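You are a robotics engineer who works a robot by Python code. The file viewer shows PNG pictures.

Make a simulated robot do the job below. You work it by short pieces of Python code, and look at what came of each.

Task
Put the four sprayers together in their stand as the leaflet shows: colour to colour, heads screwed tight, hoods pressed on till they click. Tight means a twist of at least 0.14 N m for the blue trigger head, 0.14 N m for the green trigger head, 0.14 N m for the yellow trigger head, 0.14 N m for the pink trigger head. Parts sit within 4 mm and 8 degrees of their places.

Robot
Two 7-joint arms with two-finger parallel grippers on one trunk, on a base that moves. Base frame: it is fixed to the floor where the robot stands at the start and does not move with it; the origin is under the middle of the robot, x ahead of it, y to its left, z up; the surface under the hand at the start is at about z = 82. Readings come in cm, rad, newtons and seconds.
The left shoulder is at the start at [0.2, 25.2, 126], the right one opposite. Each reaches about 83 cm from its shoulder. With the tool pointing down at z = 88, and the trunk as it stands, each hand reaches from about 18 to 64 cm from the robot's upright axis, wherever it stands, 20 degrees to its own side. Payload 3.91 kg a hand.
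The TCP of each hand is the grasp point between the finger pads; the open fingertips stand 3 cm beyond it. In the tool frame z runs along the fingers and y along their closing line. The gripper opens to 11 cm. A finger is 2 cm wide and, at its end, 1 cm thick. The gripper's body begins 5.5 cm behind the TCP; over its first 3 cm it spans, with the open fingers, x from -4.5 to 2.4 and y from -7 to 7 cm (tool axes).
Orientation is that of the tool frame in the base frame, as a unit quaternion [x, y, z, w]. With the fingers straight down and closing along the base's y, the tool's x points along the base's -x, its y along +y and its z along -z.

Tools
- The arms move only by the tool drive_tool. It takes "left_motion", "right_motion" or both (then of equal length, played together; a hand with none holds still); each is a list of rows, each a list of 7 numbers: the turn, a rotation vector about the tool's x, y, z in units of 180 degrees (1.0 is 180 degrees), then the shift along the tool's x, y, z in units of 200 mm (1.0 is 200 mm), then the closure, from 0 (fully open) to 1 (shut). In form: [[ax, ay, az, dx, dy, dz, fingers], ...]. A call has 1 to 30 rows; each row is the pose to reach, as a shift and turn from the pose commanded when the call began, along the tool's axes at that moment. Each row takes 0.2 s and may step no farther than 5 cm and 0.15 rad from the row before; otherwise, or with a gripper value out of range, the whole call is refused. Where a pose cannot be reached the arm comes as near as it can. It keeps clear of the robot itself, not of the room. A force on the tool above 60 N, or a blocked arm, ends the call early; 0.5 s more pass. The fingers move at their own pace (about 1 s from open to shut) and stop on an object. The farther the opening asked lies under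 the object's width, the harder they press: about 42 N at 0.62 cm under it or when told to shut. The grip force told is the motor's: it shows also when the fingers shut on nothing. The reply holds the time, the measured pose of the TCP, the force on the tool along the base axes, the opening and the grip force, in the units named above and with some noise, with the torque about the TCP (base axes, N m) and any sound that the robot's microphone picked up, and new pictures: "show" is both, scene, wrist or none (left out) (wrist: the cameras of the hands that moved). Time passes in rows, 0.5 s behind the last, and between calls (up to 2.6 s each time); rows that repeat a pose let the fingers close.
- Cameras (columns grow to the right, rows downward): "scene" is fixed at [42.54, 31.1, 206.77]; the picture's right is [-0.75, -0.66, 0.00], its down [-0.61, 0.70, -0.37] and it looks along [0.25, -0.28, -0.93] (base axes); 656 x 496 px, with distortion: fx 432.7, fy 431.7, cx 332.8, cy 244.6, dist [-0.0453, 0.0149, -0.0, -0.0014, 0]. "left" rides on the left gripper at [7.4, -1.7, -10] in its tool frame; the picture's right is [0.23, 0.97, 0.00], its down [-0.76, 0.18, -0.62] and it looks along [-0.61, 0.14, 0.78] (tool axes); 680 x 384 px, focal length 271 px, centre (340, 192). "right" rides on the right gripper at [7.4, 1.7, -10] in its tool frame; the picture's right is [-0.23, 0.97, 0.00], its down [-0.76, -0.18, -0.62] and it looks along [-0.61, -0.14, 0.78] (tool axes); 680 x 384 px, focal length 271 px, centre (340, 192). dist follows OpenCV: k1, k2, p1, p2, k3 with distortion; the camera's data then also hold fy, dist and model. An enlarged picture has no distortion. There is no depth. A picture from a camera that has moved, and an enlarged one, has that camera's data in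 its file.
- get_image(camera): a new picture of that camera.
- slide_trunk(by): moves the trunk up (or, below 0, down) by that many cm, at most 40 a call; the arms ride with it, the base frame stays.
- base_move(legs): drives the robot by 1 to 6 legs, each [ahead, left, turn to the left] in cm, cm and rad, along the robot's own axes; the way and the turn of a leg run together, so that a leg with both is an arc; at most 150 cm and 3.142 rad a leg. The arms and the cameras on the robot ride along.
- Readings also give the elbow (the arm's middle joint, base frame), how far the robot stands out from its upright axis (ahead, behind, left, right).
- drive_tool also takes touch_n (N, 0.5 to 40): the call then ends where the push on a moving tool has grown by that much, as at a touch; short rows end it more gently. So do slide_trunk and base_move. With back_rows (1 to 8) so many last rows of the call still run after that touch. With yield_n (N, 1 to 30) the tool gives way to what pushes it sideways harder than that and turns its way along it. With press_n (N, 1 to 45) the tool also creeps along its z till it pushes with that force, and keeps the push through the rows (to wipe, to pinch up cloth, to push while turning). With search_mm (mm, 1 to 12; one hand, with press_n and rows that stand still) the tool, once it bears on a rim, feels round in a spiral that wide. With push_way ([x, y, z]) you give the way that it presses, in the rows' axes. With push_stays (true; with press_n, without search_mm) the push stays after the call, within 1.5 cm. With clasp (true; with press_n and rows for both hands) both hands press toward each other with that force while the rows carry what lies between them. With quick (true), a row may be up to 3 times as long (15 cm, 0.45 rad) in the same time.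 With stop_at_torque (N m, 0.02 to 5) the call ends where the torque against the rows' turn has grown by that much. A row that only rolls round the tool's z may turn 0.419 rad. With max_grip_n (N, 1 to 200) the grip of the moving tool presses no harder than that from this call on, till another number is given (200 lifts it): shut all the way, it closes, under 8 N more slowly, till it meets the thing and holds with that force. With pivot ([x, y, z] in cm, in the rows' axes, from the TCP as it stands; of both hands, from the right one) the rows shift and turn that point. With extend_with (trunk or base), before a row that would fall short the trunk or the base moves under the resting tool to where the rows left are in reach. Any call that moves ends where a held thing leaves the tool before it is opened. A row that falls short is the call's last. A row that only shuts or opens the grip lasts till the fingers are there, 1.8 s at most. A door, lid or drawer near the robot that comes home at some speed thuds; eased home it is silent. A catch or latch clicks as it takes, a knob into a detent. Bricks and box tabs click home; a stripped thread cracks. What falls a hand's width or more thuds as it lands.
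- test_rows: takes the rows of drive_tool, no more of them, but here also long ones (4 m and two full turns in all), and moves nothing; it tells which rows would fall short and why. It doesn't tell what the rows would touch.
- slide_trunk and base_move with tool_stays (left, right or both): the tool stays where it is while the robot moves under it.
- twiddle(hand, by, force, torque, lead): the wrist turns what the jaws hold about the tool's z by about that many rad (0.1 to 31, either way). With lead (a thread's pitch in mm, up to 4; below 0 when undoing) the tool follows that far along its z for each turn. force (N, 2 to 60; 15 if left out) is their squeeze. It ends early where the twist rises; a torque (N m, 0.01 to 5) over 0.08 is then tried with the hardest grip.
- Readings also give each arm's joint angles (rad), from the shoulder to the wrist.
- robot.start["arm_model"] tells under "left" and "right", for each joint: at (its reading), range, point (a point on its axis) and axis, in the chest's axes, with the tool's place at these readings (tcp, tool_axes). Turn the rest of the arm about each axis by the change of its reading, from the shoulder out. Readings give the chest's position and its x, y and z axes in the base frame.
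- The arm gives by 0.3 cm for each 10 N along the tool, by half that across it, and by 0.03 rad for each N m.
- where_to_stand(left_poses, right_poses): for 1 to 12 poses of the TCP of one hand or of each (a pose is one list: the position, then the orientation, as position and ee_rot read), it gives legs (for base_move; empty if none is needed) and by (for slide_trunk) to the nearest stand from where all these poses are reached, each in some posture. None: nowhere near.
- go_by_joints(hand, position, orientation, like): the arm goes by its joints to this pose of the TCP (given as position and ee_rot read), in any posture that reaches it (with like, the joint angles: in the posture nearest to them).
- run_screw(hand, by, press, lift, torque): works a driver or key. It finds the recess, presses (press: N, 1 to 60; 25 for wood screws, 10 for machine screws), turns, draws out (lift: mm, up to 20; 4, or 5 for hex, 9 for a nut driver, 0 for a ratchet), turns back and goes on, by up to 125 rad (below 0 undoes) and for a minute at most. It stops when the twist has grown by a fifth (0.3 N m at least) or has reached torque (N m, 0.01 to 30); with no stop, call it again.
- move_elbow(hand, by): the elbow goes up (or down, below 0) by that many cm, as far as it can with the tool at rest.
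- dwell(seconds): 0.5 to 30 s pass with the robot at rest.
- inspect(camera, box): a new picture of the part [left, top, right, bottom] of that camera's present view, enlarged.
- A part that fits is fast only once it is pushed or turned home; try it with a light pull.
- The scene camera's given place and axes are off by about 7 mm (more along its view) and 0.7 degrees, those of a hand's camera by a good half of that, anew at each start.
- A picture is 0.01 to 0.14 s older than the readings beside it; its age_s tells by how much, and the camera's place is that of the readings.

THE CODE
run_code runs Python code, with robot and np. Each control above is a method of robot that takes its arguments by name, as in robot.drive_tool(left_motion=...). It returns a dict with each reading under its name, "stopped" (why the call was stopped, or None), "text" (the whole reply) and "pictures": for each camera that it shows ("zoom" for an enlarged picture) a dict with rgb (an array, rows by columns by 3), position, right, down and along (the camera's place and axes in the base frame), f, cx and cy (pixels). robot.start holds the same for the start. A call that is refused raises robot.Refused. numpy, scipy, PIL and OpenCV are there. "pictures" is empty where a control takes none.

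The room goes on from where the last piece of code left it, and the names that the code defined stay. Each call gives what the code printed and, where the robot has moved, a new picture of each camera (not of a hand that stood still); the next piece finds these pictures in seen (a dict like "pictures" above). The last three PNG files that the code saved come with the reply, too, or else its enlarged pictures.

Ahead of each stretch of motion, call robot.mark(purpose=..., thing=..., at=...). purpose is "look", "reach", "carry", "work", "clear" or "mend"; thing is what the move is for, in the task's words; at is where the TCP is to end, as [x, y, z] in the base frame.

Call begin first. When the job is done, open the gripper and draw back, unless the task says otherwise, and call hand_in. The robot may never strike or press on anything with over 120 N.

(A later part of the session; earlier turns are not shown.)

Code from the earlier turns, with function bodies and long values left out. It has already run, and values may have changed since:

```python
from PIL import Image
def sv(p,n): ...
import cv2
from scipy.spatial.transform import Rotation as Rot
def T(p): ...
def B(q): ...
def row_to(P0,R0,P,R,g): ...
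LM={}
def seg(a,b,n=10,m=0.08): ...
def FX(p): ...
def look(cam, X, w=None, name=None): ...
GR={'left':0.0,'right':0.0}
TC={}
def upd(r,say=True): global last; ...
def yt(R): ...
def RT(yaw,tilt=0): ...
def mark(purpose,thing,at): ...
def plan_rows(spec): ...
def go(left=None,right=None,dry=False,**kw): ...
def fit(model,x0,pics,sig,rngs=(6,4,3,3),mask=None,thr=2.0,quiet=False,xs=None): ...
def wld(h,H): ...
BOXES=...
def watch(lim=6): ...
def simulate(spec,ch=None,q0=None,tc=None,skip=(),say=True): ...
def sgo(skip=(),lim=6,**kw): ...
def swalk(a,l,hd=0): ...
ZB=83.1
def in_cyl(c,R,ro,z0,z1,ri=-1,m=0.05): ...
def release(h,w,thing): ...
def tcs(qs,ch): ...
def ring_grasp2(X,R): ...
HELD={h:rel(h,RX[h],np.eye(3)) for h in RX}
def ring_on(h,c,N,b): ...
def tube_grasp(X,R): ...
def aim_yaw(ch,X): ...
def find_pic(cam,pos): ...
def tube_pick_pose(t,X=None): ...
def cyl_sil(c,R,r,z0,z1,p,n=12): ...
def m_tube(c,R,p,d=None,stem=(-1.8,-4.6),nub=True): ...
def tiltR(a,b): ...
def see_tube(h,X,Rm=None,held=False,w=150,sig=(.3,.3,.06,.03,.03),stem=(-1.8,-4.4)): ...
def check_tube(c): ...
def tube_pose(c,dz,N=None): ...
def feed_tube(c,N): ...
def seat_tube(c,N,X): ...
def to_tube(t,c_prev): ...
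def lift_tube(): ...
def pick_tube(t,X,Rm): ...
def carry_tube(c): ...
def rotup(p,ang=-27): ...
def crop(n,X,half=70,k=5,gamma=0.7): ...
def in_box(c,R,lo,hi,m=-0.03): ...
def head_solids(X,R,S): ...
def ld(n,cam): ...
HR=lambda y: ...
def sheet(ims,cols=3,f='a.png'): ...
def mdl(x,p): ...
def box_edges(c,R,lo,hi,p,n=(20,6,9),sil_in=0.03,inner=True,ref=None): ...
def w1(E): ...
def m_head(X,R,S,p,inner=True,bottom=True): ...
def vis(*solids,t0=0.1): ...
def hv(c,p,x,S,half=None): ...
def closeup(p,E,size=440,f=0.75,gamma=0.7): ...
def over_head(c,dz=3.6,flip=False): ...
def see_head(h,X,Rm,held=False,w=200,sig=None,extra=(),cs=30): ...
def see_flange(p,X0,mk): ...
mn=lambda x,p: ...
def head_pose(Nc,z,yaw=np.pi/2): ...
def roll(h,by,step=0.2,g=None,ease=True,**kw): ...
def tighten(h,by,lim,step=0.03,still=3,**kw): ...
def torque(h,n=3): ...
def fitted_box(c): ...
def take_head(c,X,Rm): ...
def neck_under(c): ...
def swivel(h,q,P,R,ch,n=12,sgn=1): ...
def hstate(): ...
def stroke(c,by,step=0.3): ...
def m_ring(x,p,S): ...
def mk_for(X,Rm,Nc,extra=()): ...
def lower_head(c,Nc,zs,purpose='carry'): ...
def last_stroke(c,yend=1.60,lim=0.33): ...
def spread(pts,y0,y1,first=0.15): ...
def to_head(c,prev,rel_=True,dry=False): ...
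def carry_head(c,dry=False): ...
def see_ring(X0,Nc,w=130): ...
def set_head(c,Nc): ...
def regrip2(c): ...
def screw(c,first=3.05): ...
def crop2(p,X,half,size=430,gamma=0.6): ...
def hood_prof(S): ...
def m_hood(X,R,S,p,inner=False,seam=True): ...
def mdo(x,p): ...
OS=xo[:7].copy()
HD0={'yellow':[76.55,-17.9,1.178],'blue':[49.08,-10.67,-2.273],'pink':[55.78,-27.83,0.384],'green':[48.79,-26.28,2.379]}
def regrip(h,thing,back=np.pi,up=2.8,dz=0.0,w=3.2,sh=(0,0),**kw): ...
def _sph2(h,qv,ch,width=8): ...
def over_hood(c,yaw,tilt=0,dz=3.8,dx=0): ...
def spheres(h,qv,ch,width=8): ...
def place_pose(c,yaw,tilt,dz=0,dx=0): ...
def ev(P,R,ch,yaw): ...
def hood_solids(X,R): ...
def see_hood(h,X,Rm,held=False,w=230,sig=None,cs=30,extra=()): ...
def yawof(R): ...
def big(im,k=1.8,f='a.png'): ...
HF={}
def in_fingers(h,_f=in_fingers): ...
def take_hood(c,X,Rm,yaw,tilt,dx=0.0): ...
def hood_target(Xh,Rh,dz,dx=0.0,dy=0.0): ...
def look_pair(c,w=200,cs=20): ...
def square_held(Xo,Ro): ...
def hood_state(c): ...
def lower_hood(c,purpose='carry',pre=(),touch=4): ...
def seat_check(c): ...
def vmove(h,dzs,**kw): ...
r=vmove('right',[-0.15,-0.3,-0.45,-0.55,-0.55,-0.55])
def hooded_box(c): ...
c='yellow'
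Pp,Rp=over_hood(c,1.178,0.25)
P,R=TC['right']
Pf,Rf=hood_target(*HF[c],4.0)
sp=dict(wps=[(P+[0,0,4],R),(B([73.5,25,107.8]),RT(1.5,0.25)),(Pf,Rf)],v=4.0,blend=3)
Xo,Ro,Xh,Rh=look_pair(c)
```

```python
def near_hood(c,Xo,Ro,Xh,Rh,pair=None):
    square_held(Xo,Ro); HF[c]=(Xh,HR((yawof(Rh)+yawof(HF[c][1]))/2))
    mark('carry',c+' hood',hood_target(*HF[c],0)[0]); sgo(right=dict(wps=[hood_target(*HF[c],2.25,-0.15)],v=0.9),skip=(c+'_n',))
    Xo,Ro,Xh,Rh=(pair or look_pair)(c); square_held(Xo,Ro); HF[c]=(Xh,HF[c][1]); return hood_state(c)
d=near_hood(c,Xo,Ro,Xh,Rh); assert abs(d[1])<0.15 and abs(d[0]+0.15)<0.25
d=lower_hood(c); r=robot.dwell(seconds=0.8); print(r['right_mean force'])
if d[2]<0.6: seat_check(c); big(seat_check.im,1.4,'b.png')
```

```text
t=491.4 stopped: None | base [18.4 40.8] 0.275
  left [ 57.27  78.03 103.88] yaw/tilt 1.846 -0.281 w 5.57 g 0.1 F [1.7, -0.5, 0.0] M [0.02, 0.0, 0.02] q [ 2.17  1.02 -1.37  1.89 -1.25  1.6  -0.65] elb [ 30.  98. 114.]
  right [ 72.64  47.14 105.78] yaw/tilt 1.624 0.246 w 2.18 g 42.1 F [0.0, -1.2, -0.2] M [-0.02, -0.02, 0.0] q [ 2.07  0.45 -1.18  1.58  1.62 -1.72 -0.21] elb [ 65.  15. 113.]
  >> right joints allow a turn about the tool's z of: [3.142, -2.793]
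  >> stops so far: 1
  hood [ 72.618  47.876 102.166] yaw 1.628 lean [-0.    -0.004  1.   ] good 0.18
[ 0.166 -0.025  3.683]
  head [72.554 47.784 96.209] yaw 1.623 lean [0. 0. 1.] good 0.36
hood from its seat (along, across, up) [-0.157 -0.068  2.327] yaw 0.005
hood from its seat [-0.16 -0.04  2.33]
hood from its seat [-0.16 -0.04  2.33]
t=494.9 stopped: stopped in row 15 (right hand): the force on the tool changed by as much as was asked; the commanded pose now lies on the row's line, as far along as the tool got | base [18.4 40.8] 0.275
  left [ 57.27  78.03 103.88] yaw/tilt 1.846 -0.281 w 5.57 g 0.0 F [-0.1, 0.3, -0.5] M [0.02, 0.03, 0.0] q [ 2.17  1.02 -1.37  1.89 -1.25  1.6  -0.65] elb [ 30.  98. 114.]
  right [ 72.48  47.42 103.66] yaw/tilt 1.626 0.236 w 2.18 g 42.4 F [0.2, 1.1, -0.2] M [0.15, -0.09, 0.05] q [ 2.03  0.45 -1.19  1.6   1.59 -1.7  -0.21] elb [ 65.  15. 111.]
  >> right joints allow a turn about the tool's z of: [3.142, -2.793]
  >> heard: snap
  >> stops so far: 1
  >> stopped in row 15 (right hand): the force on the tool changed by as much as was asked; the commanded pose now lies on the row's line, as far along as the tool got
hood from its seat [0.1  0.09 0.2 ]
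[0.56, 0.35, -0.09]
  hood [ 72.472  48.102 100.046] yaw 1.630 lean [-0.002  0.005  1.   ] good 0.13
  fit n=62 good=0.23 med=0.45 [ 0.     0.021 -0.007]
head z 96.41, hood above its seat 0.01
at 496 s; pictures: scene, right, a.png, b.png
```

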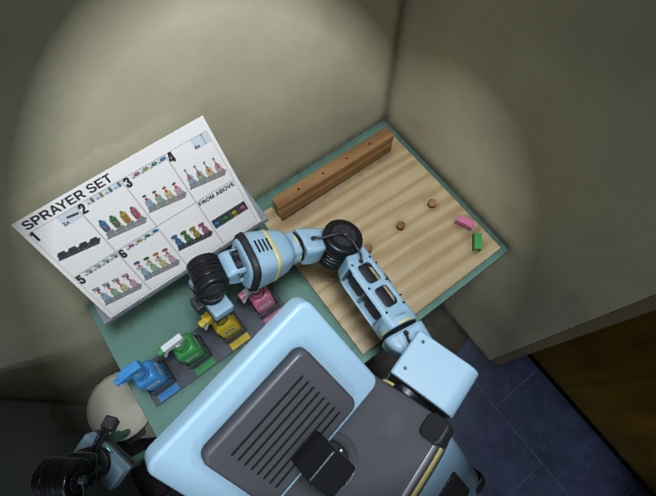

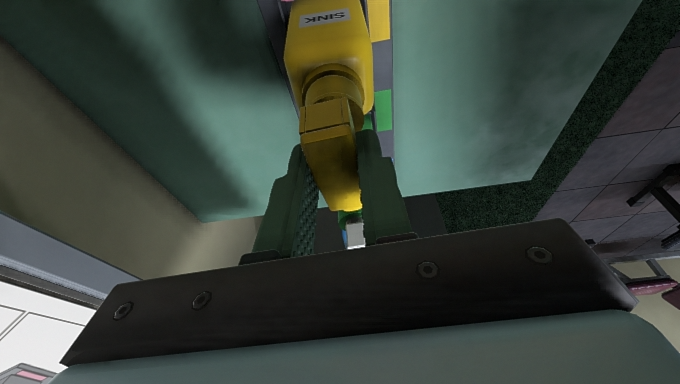

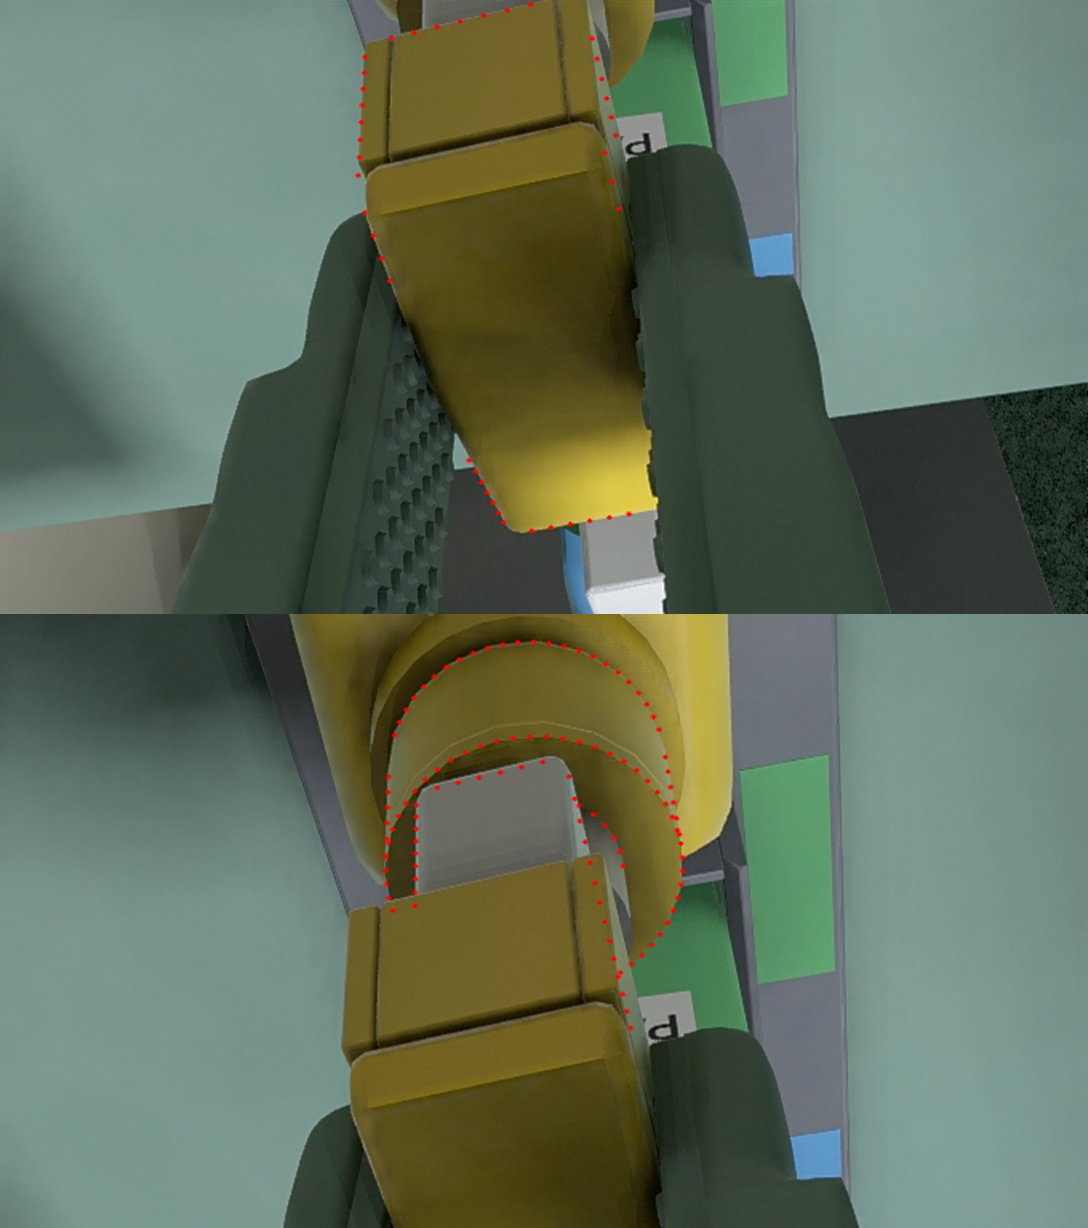

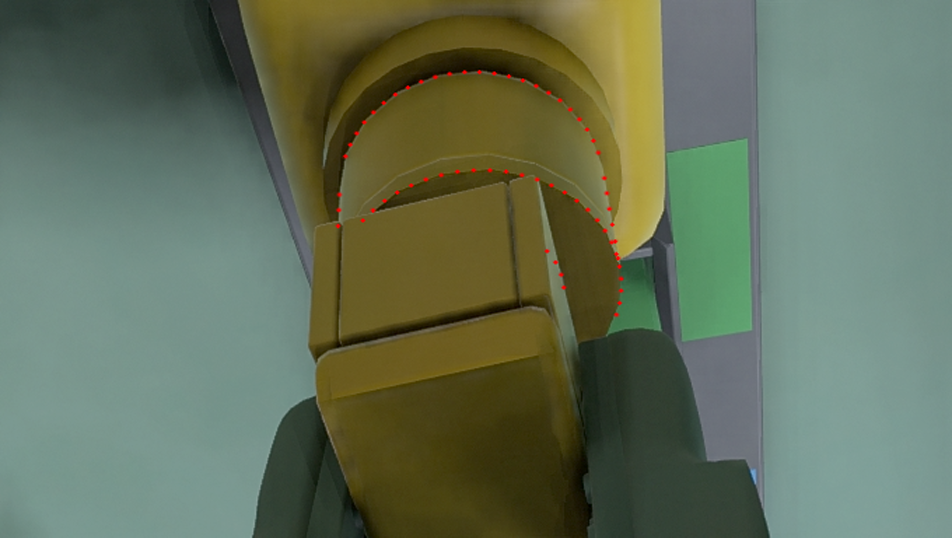

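```python
def pull_test(c,check=None):
    mark('work',c+' hood',TC['right'][0]); r=vmove('right',[0.15,0.3,0.3,0.3,0.3,0.3]); print('pull',r['right_mean force']); x=(check or seat_check)(c); fz=r['right_mean force'][2]
    assert abs(x[2])<0.15 and fz<-0.4, 'hood may be loose'
    r=vmove('right',[-0.2,-0.4,-0.52,-0.52,-0.52]); print('press',r['right_mean force'])
pull_test(c); big(seat_check.im,1.4,'b.png')
```

```text
t=497.0 stopped: None | base [18.4 40.8] 0.275
  left [ 57.28  78.03 103.88] yaw/tilt 1.846 -0.281 w 5.57 g 0.1 F [0.5, 0.2, 0.2] M [-0.03, 0.03, 0.0] q [ 2.17  1.02 -1.37  1.89 -1.25  1.6  -0.65] elb [ 30.  98. 114.]
  right [ 72.33  47.31 103.9 ] yaw/tilt 1.627 0.238 w 2.18 g 41.3 F [0.7, 1.3, -0.7] M [0.19, -0.02, 0.0] q [ 2.03  0.45 -1.19  1.6   1.6  -1.7  -0.2 ] elb [ 65.  15. 112.]
  >> right joints allow a turn about the tool's z of: [3.142, -2.793]
  >> stops so far: 1
pull [0.63, 0.7, -0.67]
  hood [ 72.315  47.985 100.293] yaw 1.631 lean [-0.003  0.004  1.   ] good 0.16
  fit n=63 good=0.21 med=0.45 [ 0.     0.016 -0.002]
head z 96.66, hood above its seat 0.00
t=498.1 stopped: None | base [18.4 40.8] 0.275
  left [ 57.26  78.02 103.88] yaw/tilt 1.846 -0.281 w 5.57 g 0.0 F [0.6, -0.4, 1.0] M [0.01, 0.01, -0.02] q [ 2.17  1.02 -1.37  1.89 -1.25  1.6  -0.65] elb [ 30.  98. 114.]
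  right [ 72.39  47.39 103.51] yaw/tilt 1.627 0.239 w 2.18 g 41.8 F [1.4, 0.1, 3.3] M [0.17, -0.09, 0.05] q [ 2.03  0.46 -1.19  1.6   1.59 -1.7  -0.21] elb [ 65.  15. 111.]
  >> right joints allow a turn about the tool's z of: [3.142, -2.793]
  >> stops so far: 1
press [1.09, 0.26, 3.52]
at 498 s; pictures: scene, b.png
```

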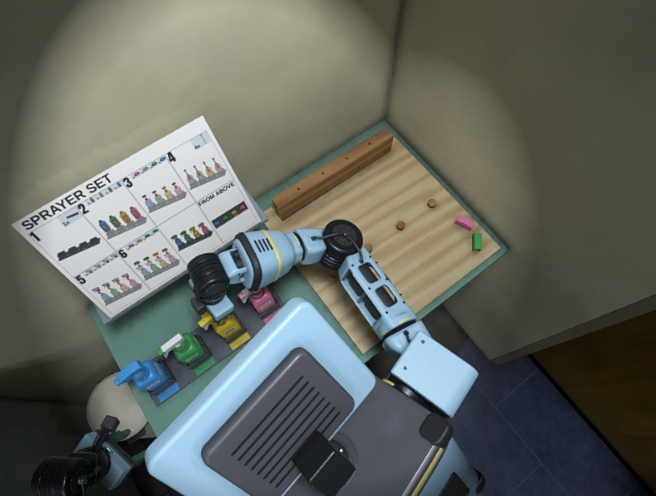

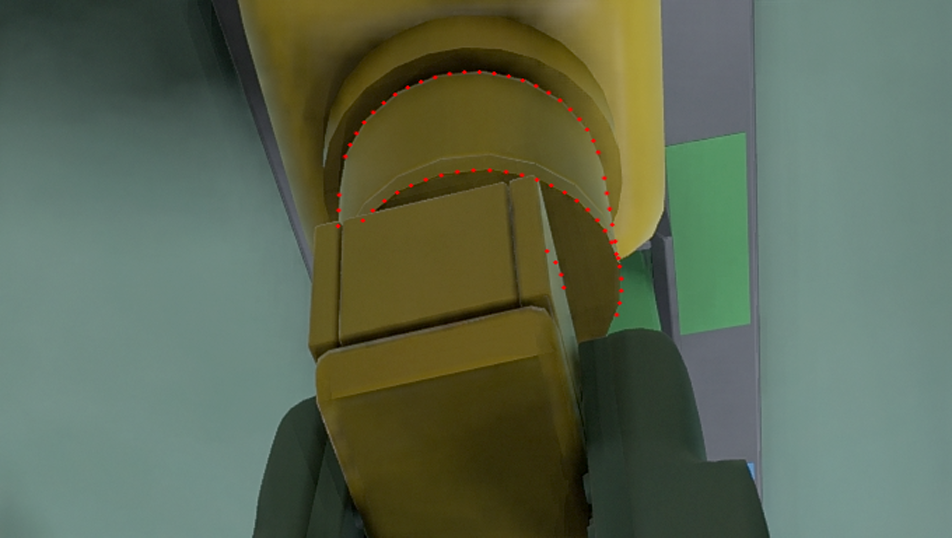

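```python
hooded_box('yellow'); release('right',4.2,'yellow hood')
P,R=TC['right']; c='green'; Pp,Rp=over_hood(c,-0.763,0.17)
sp=dict(wps=[(P+[0,0,4.5],R),(B([70,29,107.3]),RT(1.2,0.25)),(B([65,3,97]),RT(0.2,0.15)),(Pp+B([1.5,3,3]),RT(-0.7,0.17)),(Pp,Rp)],v=3.9,w=0.14,blend=1.8)
qs=simulate({'right':sp},skip=('yellow_n',))
Pf,Rf=place_pose(c,1.62-np.pi,0.17,4)
sp2=dict(wps=[(Pp+[0,0,1],Rp),(B([66,8,98]),RT(-1.0,0.12)),(B([71,28,107.5]),RT(-1.2,0.1)),(B([72,50,108]),RT(-1.4,0.15)),(Pf,Rf)],v=4.2,blend=3)
simulate({'right':sp2},q0=qs,tc={'right':(Pp-[0,0,3.8],Rp)},skip=('table','o_green'))
```

```text
t=498.7 stopped: None | base [18.4 40.8] 0.275
  left [ 57.27  78.02 103.88] yaw/tilt 1.846 -0.281 w 5.57 g 0.1 F [-0.1, 1.3, -0.5] M [0.0, 0.03, 0.01] q [ 2.17  1.02 -1.37  1.89 -1.25  1.6  -0.65] elb [ 29.  98. 114.]
  right [ 72.38  47.22 103.37] yaw/tilt 1.627 0.240 w 4.18 g 0.1 F [0.3, 0.2, 0.2] M [-0.03, 0.01, 0.01] q [ 2.02  0.46 -1.19  1.61  1.59 -1.7  -0.21] elb [ 65.  15. 111.]
  >> right joints allow a turn about the tool's z of: [3.142, -2.793]
  >> stops so far: 1
OK  rows 24 arm-arm (24.2, 0) ik 0.0 joint (0.19, 'r2') | arm {'right': (3.0, 'rightwall:12', 23)} | fingers {'right': (1.4, 'o_green:5', 23)} {'right': [1.83, 2.37, -1.62, 1.81, 1.61, -1.17, 0.49]}
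BAD rows 26 arm-arm (9.2, 25) ik 0.0 joint (0.01, 'r6') | arm {'right': (3.0, 'rightwall:12', 0)} | fingers {'right': (1.6, 'o_pink:5', 0)} {'right': [2.31, -0.23, -1.45, 0.67, 1.59, -1.95, 2.7]}
at 499 s; pictures: scene, right
```

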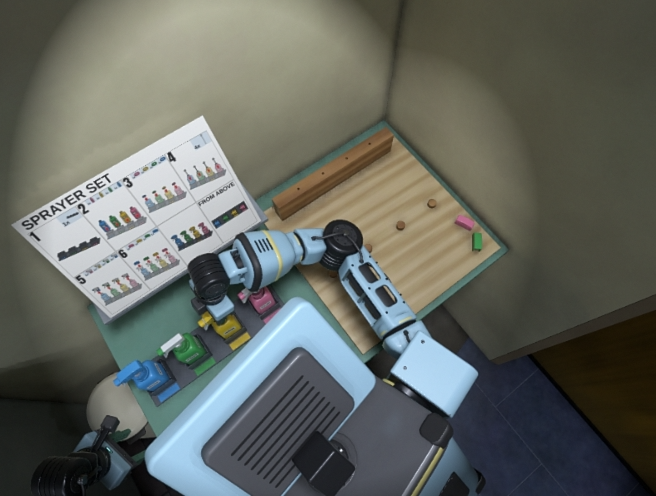

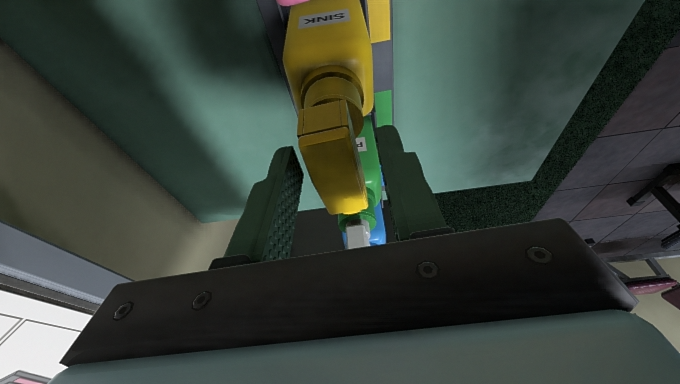

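```python
mark('reach','green hood',Pp-[0,0,3.8]); sgo(right=sp,skip=('yellow_n',))
Xo,Ro=see_hood('right',B([*HD0[c][:2],ZB]),HR(HD0[c][2])); big(see_hood.im,1.6); sv(look('scene',B([72.4,53,99]),130),'b.png')
```

```text
t=504.0 stopped: None | base [18.4 40.8] 0.275
  left [ 57.27  78.02 103.88] yaw/tilt 1.846 -0.281 w 5.57 g 0.0 F [-1.1, 0.5, -0.9] M [0.02, 0.02, -0.04] q [ 2.17  1.02 -1.37  1.89 -1.26  1.6  -0.65] elb [ 30.  98. 114.]
  right [ 48.69 -26.14  91.06] yaw/tilt -0.759 0.171 w 4.18 g 0.1 F [0.9, 0.8, -0.4] M [0.02, -0.04, -0.01] q [ 1.85  2.36 -1.61  1.81  1.59 -1.2   0.49] elb [ 18. -12. 116.]
  >> right joints allow a turn about the tool's z of: [2.443, -3.491]
  >> stops so far: 1
  hood [ 48.932 -26.345  83.09 ] yaw 2.387 lean [0. 0. 1.] good 0.30
at 504 s; pictures: scene, right, a.png, b.png
```

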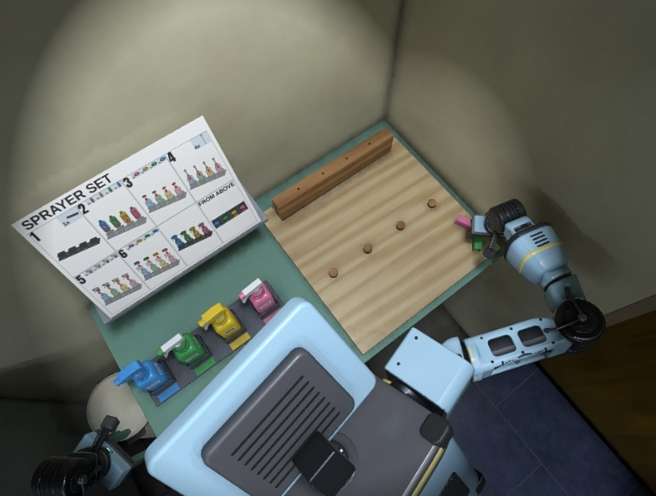

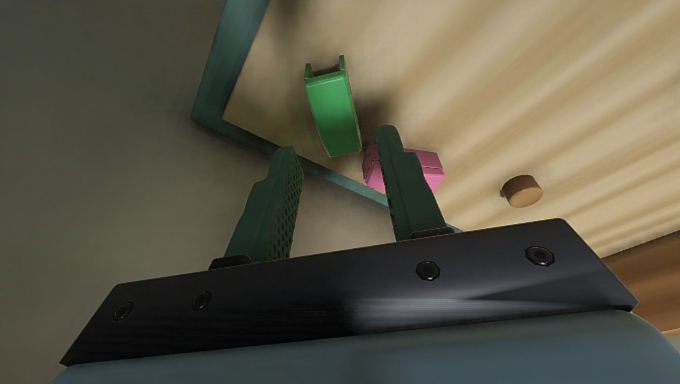

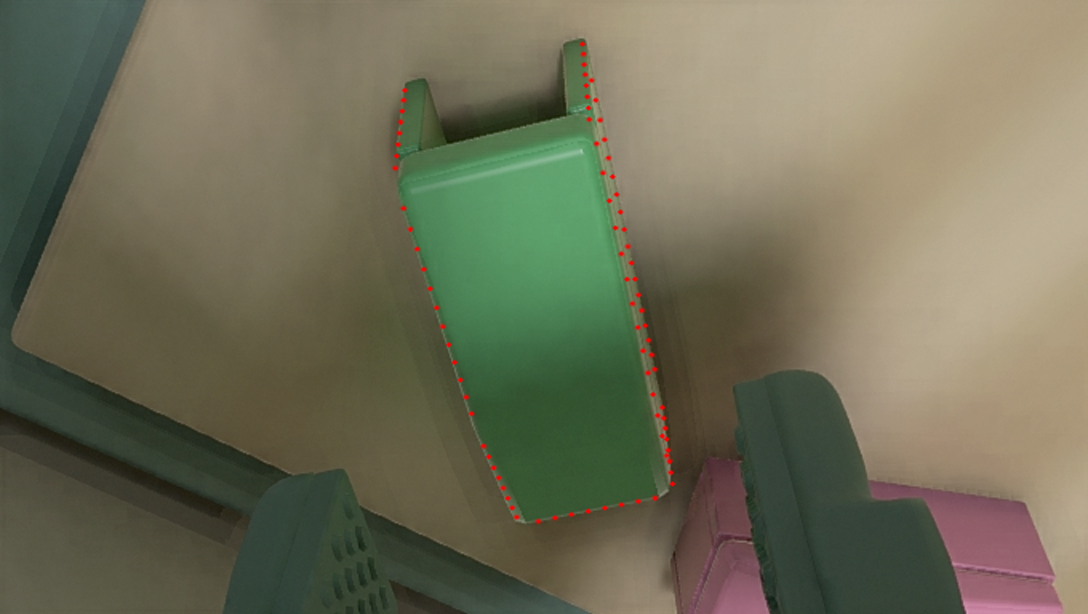

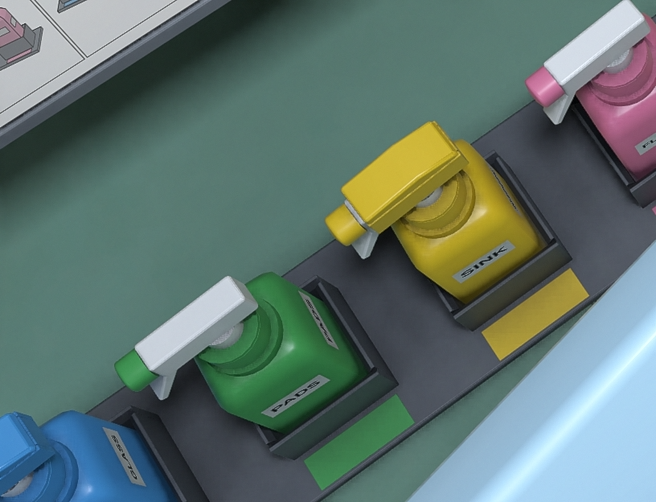

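```python
_mh=m_hood
def m_hood(X,R,S,p,inner=False,seam=True):
    v=R.T@(FX(p)['position']-X); L=S[0]/2; W=lambda x,y,z:X+R@[x,y,z]; E=[seg(W(L,-0.86,S[2]),W(L,0.86,S[2]),10,0.1)]
    for s in (-1,1): E+=[seg(W(L,s*0.86,0),W(L,s*0.86,S[2]),7,0.1),seg(W(L,s*0.86,0),W(L,s*S[1],0),3,0.3)]
    E=np.vstack(E); return np.vstack([_mh(X,R,S,p,inner,seam),np.c_[E,np.full(len(E),float(v[0]>L+1))]])
Xo,Ro=see_hood('right',Xo,Ro,cs=8); im1=see_hood.im
take_hood(c,Xo,Ro,yawof(Ro)-0.005-np.pi,0.17); square_held(*wld('right',HELD['right']))
Image.fromarray(np.vstack([cv2.resize(i,None,fx=1.5,fy=1.5,interpolation=cv2.INTER_CUBIC) for i in (im1,see_hood.im)])).save('a.png')
```

```text
hood [ 48.953 -26.367  83.084] yaw 2.386 lean [ 0. -0.  1.] good 0.38
t=505.3 stopped: None | base [18.4 40.8] 0.275
  left [ 57.27  78.01 103.88] yaw/tilt 1.846 -0.281 w 5.57 g 0.0 F [0.4, 0.0, 0.0] M [0.01, -0.02, -0.05] q [ 2.17  1.02 -1.37  1.89 -1.26  1.6  -0.65] elb [ 30.  98. 114.]
  right [ 48.5  -26.19  86.62] yaw/tilt -0.759 0.171 w 4.18 g 0.0 F [-0.1, 0.0, 0.1] M [-0.01, -0.04, -0.01] q [ 1.9   2.34 -1.74  1.79  1.54 -1.11  0.51] elb [ 19. -12. 115.]
  >> right joints allow a turn about the tool's z of: [2.443, -3.491]
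  >> stops so far: 1
t=506.1 stopped: None | base [18.4 40.8] 0.275
  left [ 57.27  78.02 103.89] yaw/tilt 1.846 -0.281 w 5.57 g 0.0 F [0.2, -0.2, 0.7] M [0.01, -0.04, -0.01] q [ 2.17  1.02 -1.37  1.89 -1.26  1.6  -0.65] elb [ 30.  98. 114.]
  right [ 48.51 -26.17  86.61] yaw/tilt -0.759 0.171 w 2.21 g 42.3 F [-0.9, 1.0, -0.7] M [-0.03, 0.03, 0.01] q [ 1.9   2.34 -1.74  1.79  1.54 -1.11  0.51] elb [ 19. -13. 115.]
  >> right joints allow a turn about the tool's z of: [2.443, -3.491]
  >> stops so far: 1
  hood [ 48.799 -26.433  83.077] yaw 2.384 lean [ 0.005 -0.006  1.   ] good 0.24
[0.214 0.003 3.548]
at 506 s; pictures: scene, right, a.png
```

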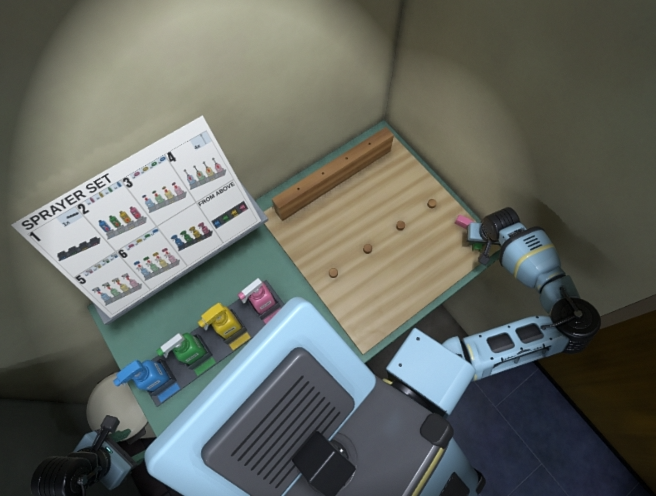

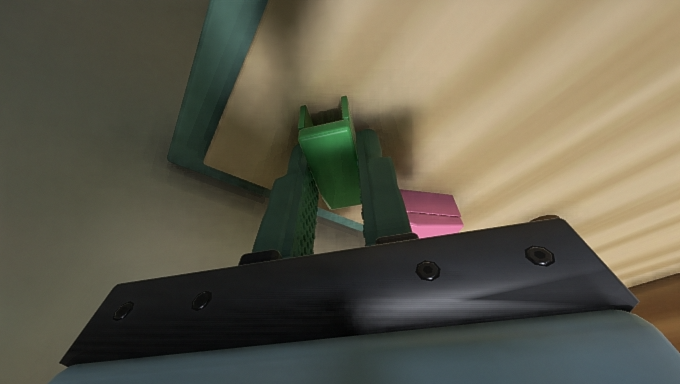

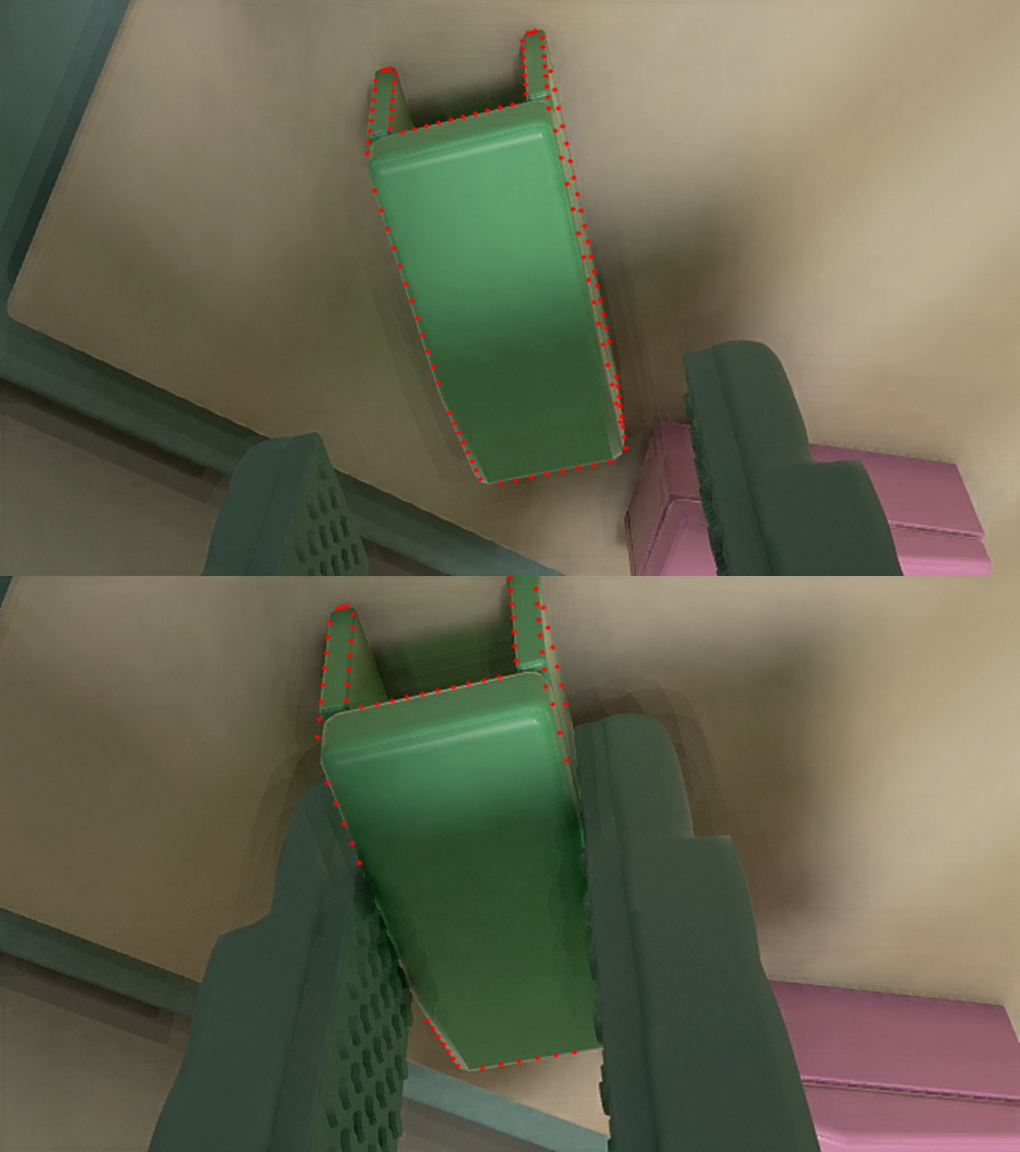

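```python
P,R=TC['right']; Pf,Rf=hood_target(*HF[c],4.0); print(T(Pf),yt(Rf))
sp2=dict(wps=[(P+B([0,0.5,4.5]),R),(B([66,8,98]),RT(-1.0,0.0)),(B([71,28,107.8]),RT(-1.2,-0.08)),(B([72,48,108.3]),RT(-1.4,0.03)),(Pf,Rf)],v=4.2,blend=3)
simulate({'right':sp2},skip=('table',)); print(robot.test_rows(**plan_rows({'right':sp2}))['text'])
```

```text
[ 72.446  59.978 107.359] (np.float64(-1.5233361232240024), np.float64(0.17929422574871656))
BAD rows 26 arm-arm (9.0, 25) ik 0.0 joint (0.01, 'r6') | arm {'right': (2.9, 'rightwall:12', 0)} | fingers {'right': (2.0, 'yellow_n:5', 22)} {'right': [2.26, -0.24, -1.35, 0.66, 1.47, -1.99, 2.69]}
right hand would fall short: row 26 (row 26: the arm would meet the robot's body; short by 0.9 cm and 0.017 rad; the last pose is in reach with the trunk moved by 5.0 cm; with extend_with the robot looks for a place from which the rows are in reach)
at 506 s; pictures: scene
```

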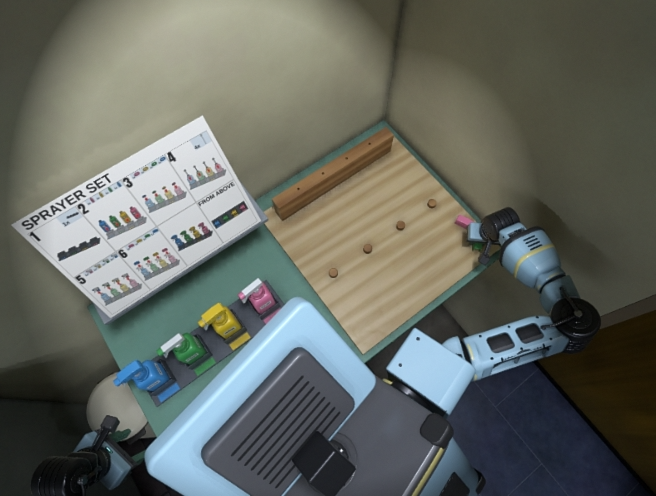

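```python
P,R=TC['right']
for dz in (3.4,3.0,2.6):
    Pf,Rf=hood_target(*HF[c],dz)
    w_=[(P+B([0,0.5,4.5]),R),(B([66,8,98]),RT(-1.0,0.0)),(B([71,28,107.8]),RT(-1.2,-0.08)),(B([72,48,107.8]),RT(-1.4,0.03)),(Pf,Rf)]
    m=plan_rows({'right':dict(wps=w_,v=4.2,blend=3)}); m['right_motion']+= [[float(v) for v in row_to(P,R,*hood_target(*HF[c],z),1.0)] for z in (2.2,1,-0.4)]
    print(dz,robot.test_rows(**m)['text'])
cur=lambda P,R:[float(v) for v in list(P)+list(Rot.from_matrix(R).as_quat())]
print(robot.where_to_stand(right_poses=[cur(*hood_target(*HF['green'],4)),cur(*over_hood('pink',0.384-np.pi,0.4,0,1.0)),cur(*place_pose('pink',1.638-np.pi,0.4,4,1.0))])['text'])
```

```text
3.4 right hand would fall short: row 26 (row 26: the arm would meet the robot's body; short by 0.8 cm and 0.017 rad; another posture of the arm reaches the last pose; with extend_with the robot looks for a place from which the rows are in reach)
3.0 right hand would fall short: row 26 (row 26: the arm would meet the robot's body; short by 0.5 cm and 0.0 rad; another posture of the arm reaches the last pose; with extend_with the robot looks for a place from which the rows are in reach)
2.6 right hand would fall short: row 26 (row 26: the arm would meet the robot's body; short by 0.5 cm and 0.0 rad; another posture of the arm reaches the last pose; with extend_with the robot looks for a place from which the rows are in reach)
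legs: [[0.0, 0.0, 0.262]]
by: 0.0
at 506 s; pictures: scene
```

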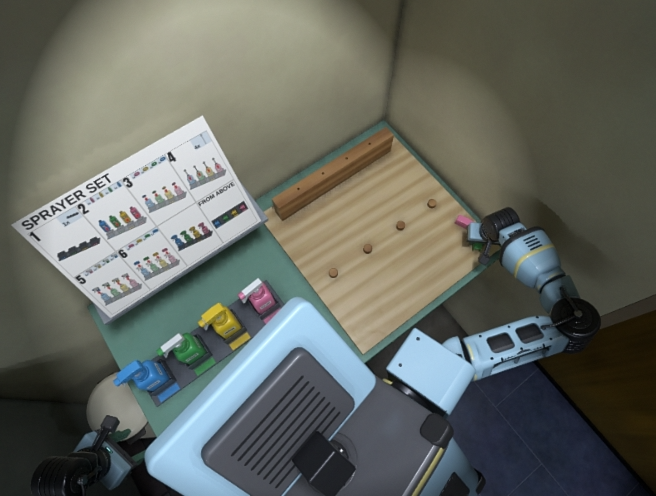

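```python
P,R=TC['right']; Pf,Rf=hood_target(*HF[c],4.0); ST=(18.2,41.5,0.44)
mark('carry','green hood',Pf-[0,0,4])
sgo(right=dict(wps=[(P+B([0,0.5,4.5]),R),(B([62,4,97]),RT(-1.15,0.0))],v=4.2,blend=3),skip=('table',))
swalk(*ST)
sp2=dict(wps=[(B([71,28,107.8]),RT(-1.15,-0.08)),(B([72,48,108.3]),RT(-1.35,0.03)),(Pf,Rf)],v=4.2,blend=3)
simulate({'right':sp2}); print(robot.test_rows(**plan_rows({'right':sp2}))['text'])
```

```text
t=508.7 stopped: None | base [18.4 40.8] 0.275
  left [ 57.28  78.01 103.88] yaw/tilt 1.846 -0.281 w 5.57 g 0.0 F [0.1, -0.4, 0.7] M [-0.01, 0.01, 0.01] q [ 2.17  1.02 -1.37  1.89 -1.25  1.6  -0.65] elb [ 30.  98. 114.]
  right [62.1   4.15 97.22] yaw/tilt -1.154 -0.002 w 2.21 g 42.1 F [0.1, 0.0, -0.2] M [0.03, 0.01, 0.01] q [ 1.73  1.77 -1.11  2.23  1.7  -1.63  1.91] elb [ 38. -15. 114.]
  >> right joints allow a turn about the tool's z of: [1.047, -4.887]
  >> stops so far: 1
OK  sweep (9.0, 'blue_n:20', 'left', np.float64(0.0)) amax 18.4
t=510.0 stopped: None | base [18.3 40.9] 0.437
  left [ 50.48  84.37 103.98] yaw/tilt 2.009 -0.280 w 5.57 g 0.1 F [-0.8, 0.2, 0.3] M [0.0, 0.0, 0.01] q [ 2.17  1.02 -1.37  1.89 -1.25  1.6  -0.65] elb [ 20. 100. 114.]
  right [67.09 12.42 97.22] yaw/tilt -0.990 -0.001 w 2.21 g 41.6 F [0.2, 0.0, -0.2] M [-0.03, 0.0, 0.0] q [ 1.73  1.77 -1.12  2.23  1.7  -1.62  1.91] elb [ 46. -10. 114.]
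  >> stops so far: 1
BAD rows 15 arm-arm (17.8, 14) ik 0.0 joint (0.0, 'r6') | arm {'right': (5.5, 'leaflet0:15', 14)} | fingers {'right': (2.0, 'yellow_n:5', 11)} {'right': [2.25, 0.1, -1.39, 1.06, 1.59, -2.01, 2.93]}
every row is in reach
at 510 s; pictures: scene, right, left
```

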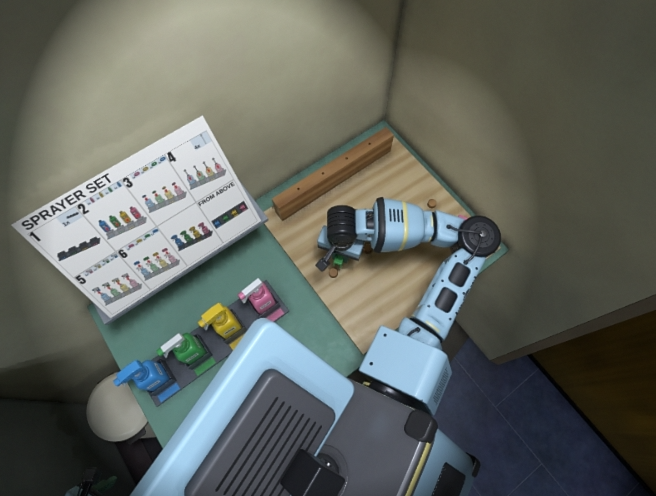

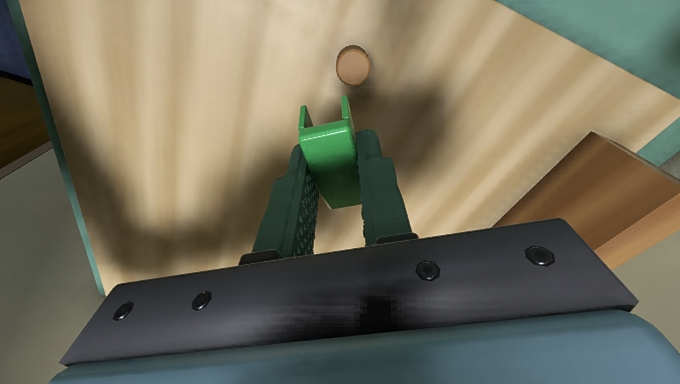

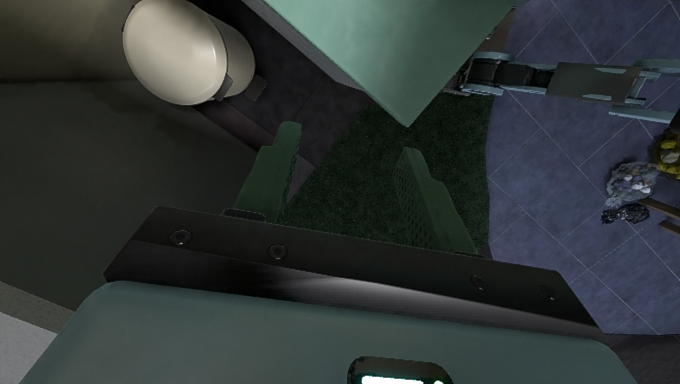

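```python
go(right=sp2); watch()
Xo,Ro,Xh,Rh=look_pair(c,w=230)
```

```text
t=513.4 stopped: None | base [18.3 40.9] 0.437
  left [ 50.46  84.38 103.98] yaw/tilt 2.009 -0.280 w 5.57 g 0.1 F [0.1, 0.0, 0.7] M [0.01, 0.04, 0.03] q [ 2.18  1.02 -1.39  1.89 -1.25  1.59 -0.65] elb [ 20. 100. 114.]
  right [ 72.43  60.06 107.36] yaw/tilt -1.524 0.182 w 2.21 g 42.3 F [-0.2, -0.3, -0.1] M [-0.03, 0.02, 0.0] q [ 2.47  0.1  -1.82  1.07  1.97 -1.77  2.88] elb [ 63.  34. 124.]
  >> right joints allow a turn about the tool's z of: [0.175, -5.934]
  >> stops so far: 1
  hood [ 72.469  59.626 103.832] yaw 1.616 lean [-0.001 -0.     1.   ] good 0.26
[0.205 0.018 3.545]
  head [72.342 59.359 96.205] yaw 1.617 lean [-0. -0.  1.] good 0.23
hood from its seat (along, across, up) [ 0.017 -0.14   3.997] yaw -0.001
at 513 s; pictures: scene, right, a.png
```

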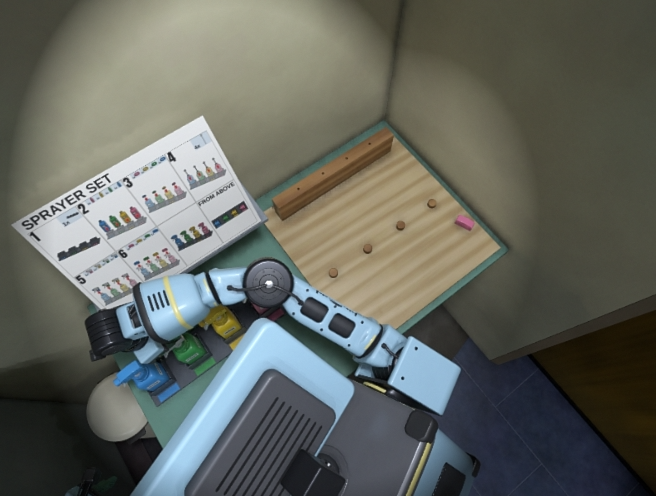

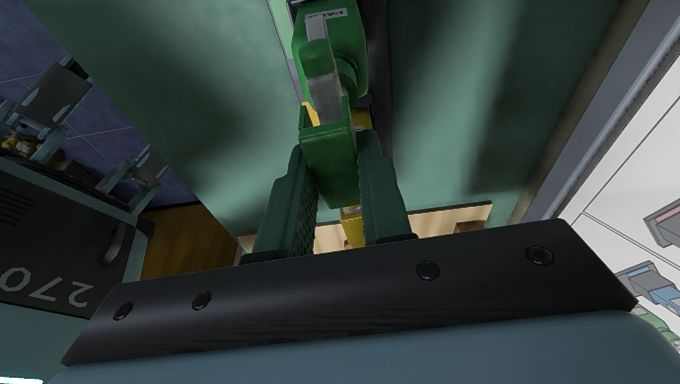

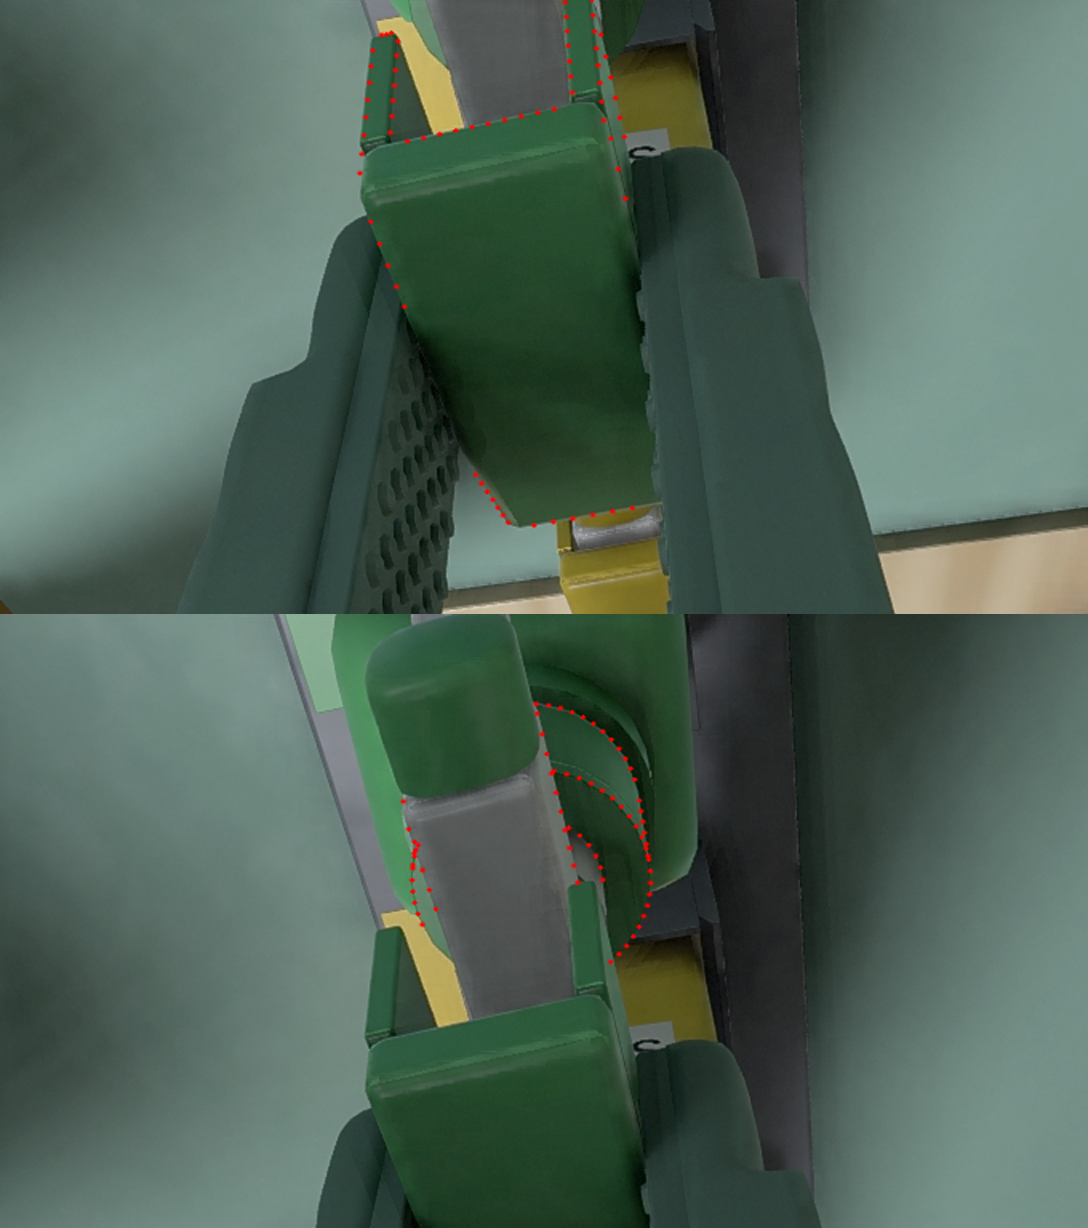

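```python
def hood_solids(X,R):
    L=OS[0]/2; return [in_box(X,R,[-L,0.86,0],[L,OS[1],2],0.03),in_box(X,R,[-L,-OS[1],0],[L,-0.86,2],0.03),in_box(X,R,[-L,-1,0],[-L+0.26,1,2],0.03),in_box(X,R,[-L,-OS[1],1.93],[L,OS[1],OS[3]],0.03),in_box(X,R,[-L+1,-OS[1],1.93],[L,OS[1],OS[6]+0.1],0.0)]
def m_noz(X,R,r,z,p):
    Rn=R@np.array([[0,0,1],[0,1,0],[-1,0,0.]]); return w1(cyl_sil(X+z*R[:,2],Rn,r,3.35,4.15,p,10))
p=see_head.p; nz=fit(lambda x,p:m_noz(Xh,Rh,x[0],x[1],p),[0.75,4.7],[p],[.2,.3],rngs=(10,6,4,3),thr=0.8); NZ=nz.copy()
_mhd=m_head
def m_head(X,R,S,p,inner=True,bottom=True):
    E=m_noz(X,R,NZ[0],NZ[1],p); v=R.T@(FX(p)['position']-X); E[:,6]=2*float(v[0]>5); return np.vstack([_mhd(X,R,S,p,inner,bottom),E])
def head_solids(X,R,S):
    Rn=R@np.array([[0,0,1],[0,1,0],[-1,0,0.]])
    return [in_box(X,R,[S[2],-S[4],S[5]],[S[3],S[4],S[6]],-0.07),in_cyl(X,R,S[7],S[1],S[5],m=-0.04),in_cyl(X,R,S[0],0,S[1],m=-0.05),in_cyl(X+NZ[1]*R[:,2],Rn,NZ[0],S[3],4.5,m=-0.03),in_box(X,R,[2.4,-0.55,0],[4.9,0.55,3.3],0.03)]
Xo,Ro,Xh,Rh=look_pair(c,w=230); im=see_head.im
d=near_hood(c,Xo,Ro,Xh,Rh,pair=lambda c:look_pair(c,w=230)); big(im,1.4,'b.png')
```

```text
fit n=20 good=0.85 med=0.16 [0.865 4.769]
  hood [ 72.468  59.625 103.832] yaw 1.616 lean [-0.001 -0.     1.   ] good 0.26
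[0.204 0.018 3.546]
  head [72.338 59.369 96.209] yaw 1.616 lean [-0. -0.  1.] good 0.29
hood from its seat (along, across, up) [ 0.006 -0.145  3.993] yaw -0.000
t=514.6 stopped: None | base [18.3 40.9] 0.437
  left [ 50.46  84.35 104.01] yaw/tilt 2.009 -0.280 w 5.57 g 0.0 F [-0.6, 0.7, 0.5] M [0.0, -0.02, 0.01] q [ 2.18  1.02 -1.38  1.89 -1.25  1.59 -0.65] elb [ 20. 100. 114.]
  right [ 72.19  59.73 105.64] yaw/tilt -1.522 0.179 w 2.21 g 41.7 F [-0.1, 1.1, -0.1] M [0.03, -0.02, -0.01] q [ 2.45  0.12 -1.82  1.12  1.95 -1.74  2.91] elb [ 64.  33. 123.]
  >> right joints allow a turn about the tool's z of: [0.175, -5.934]
  >> stops so far: 1
  hood [ 72.214  59.32  102.111] yaw 1.621 lean [-0.    -0.003  1.   ] good 0.20
[0.225 0.005 3.541]
  head [72.265 59.277 96.226] yaw 1.616 lean [-0. -0.  1.] good 0.28
hood from its seat (along, across, up) [-0.2    0.047  2.255] yaw 0.004
hood from its seat [-0.2   0.05  2.26]
at 515 s; pictures: scene, right, a.png, b.png
```

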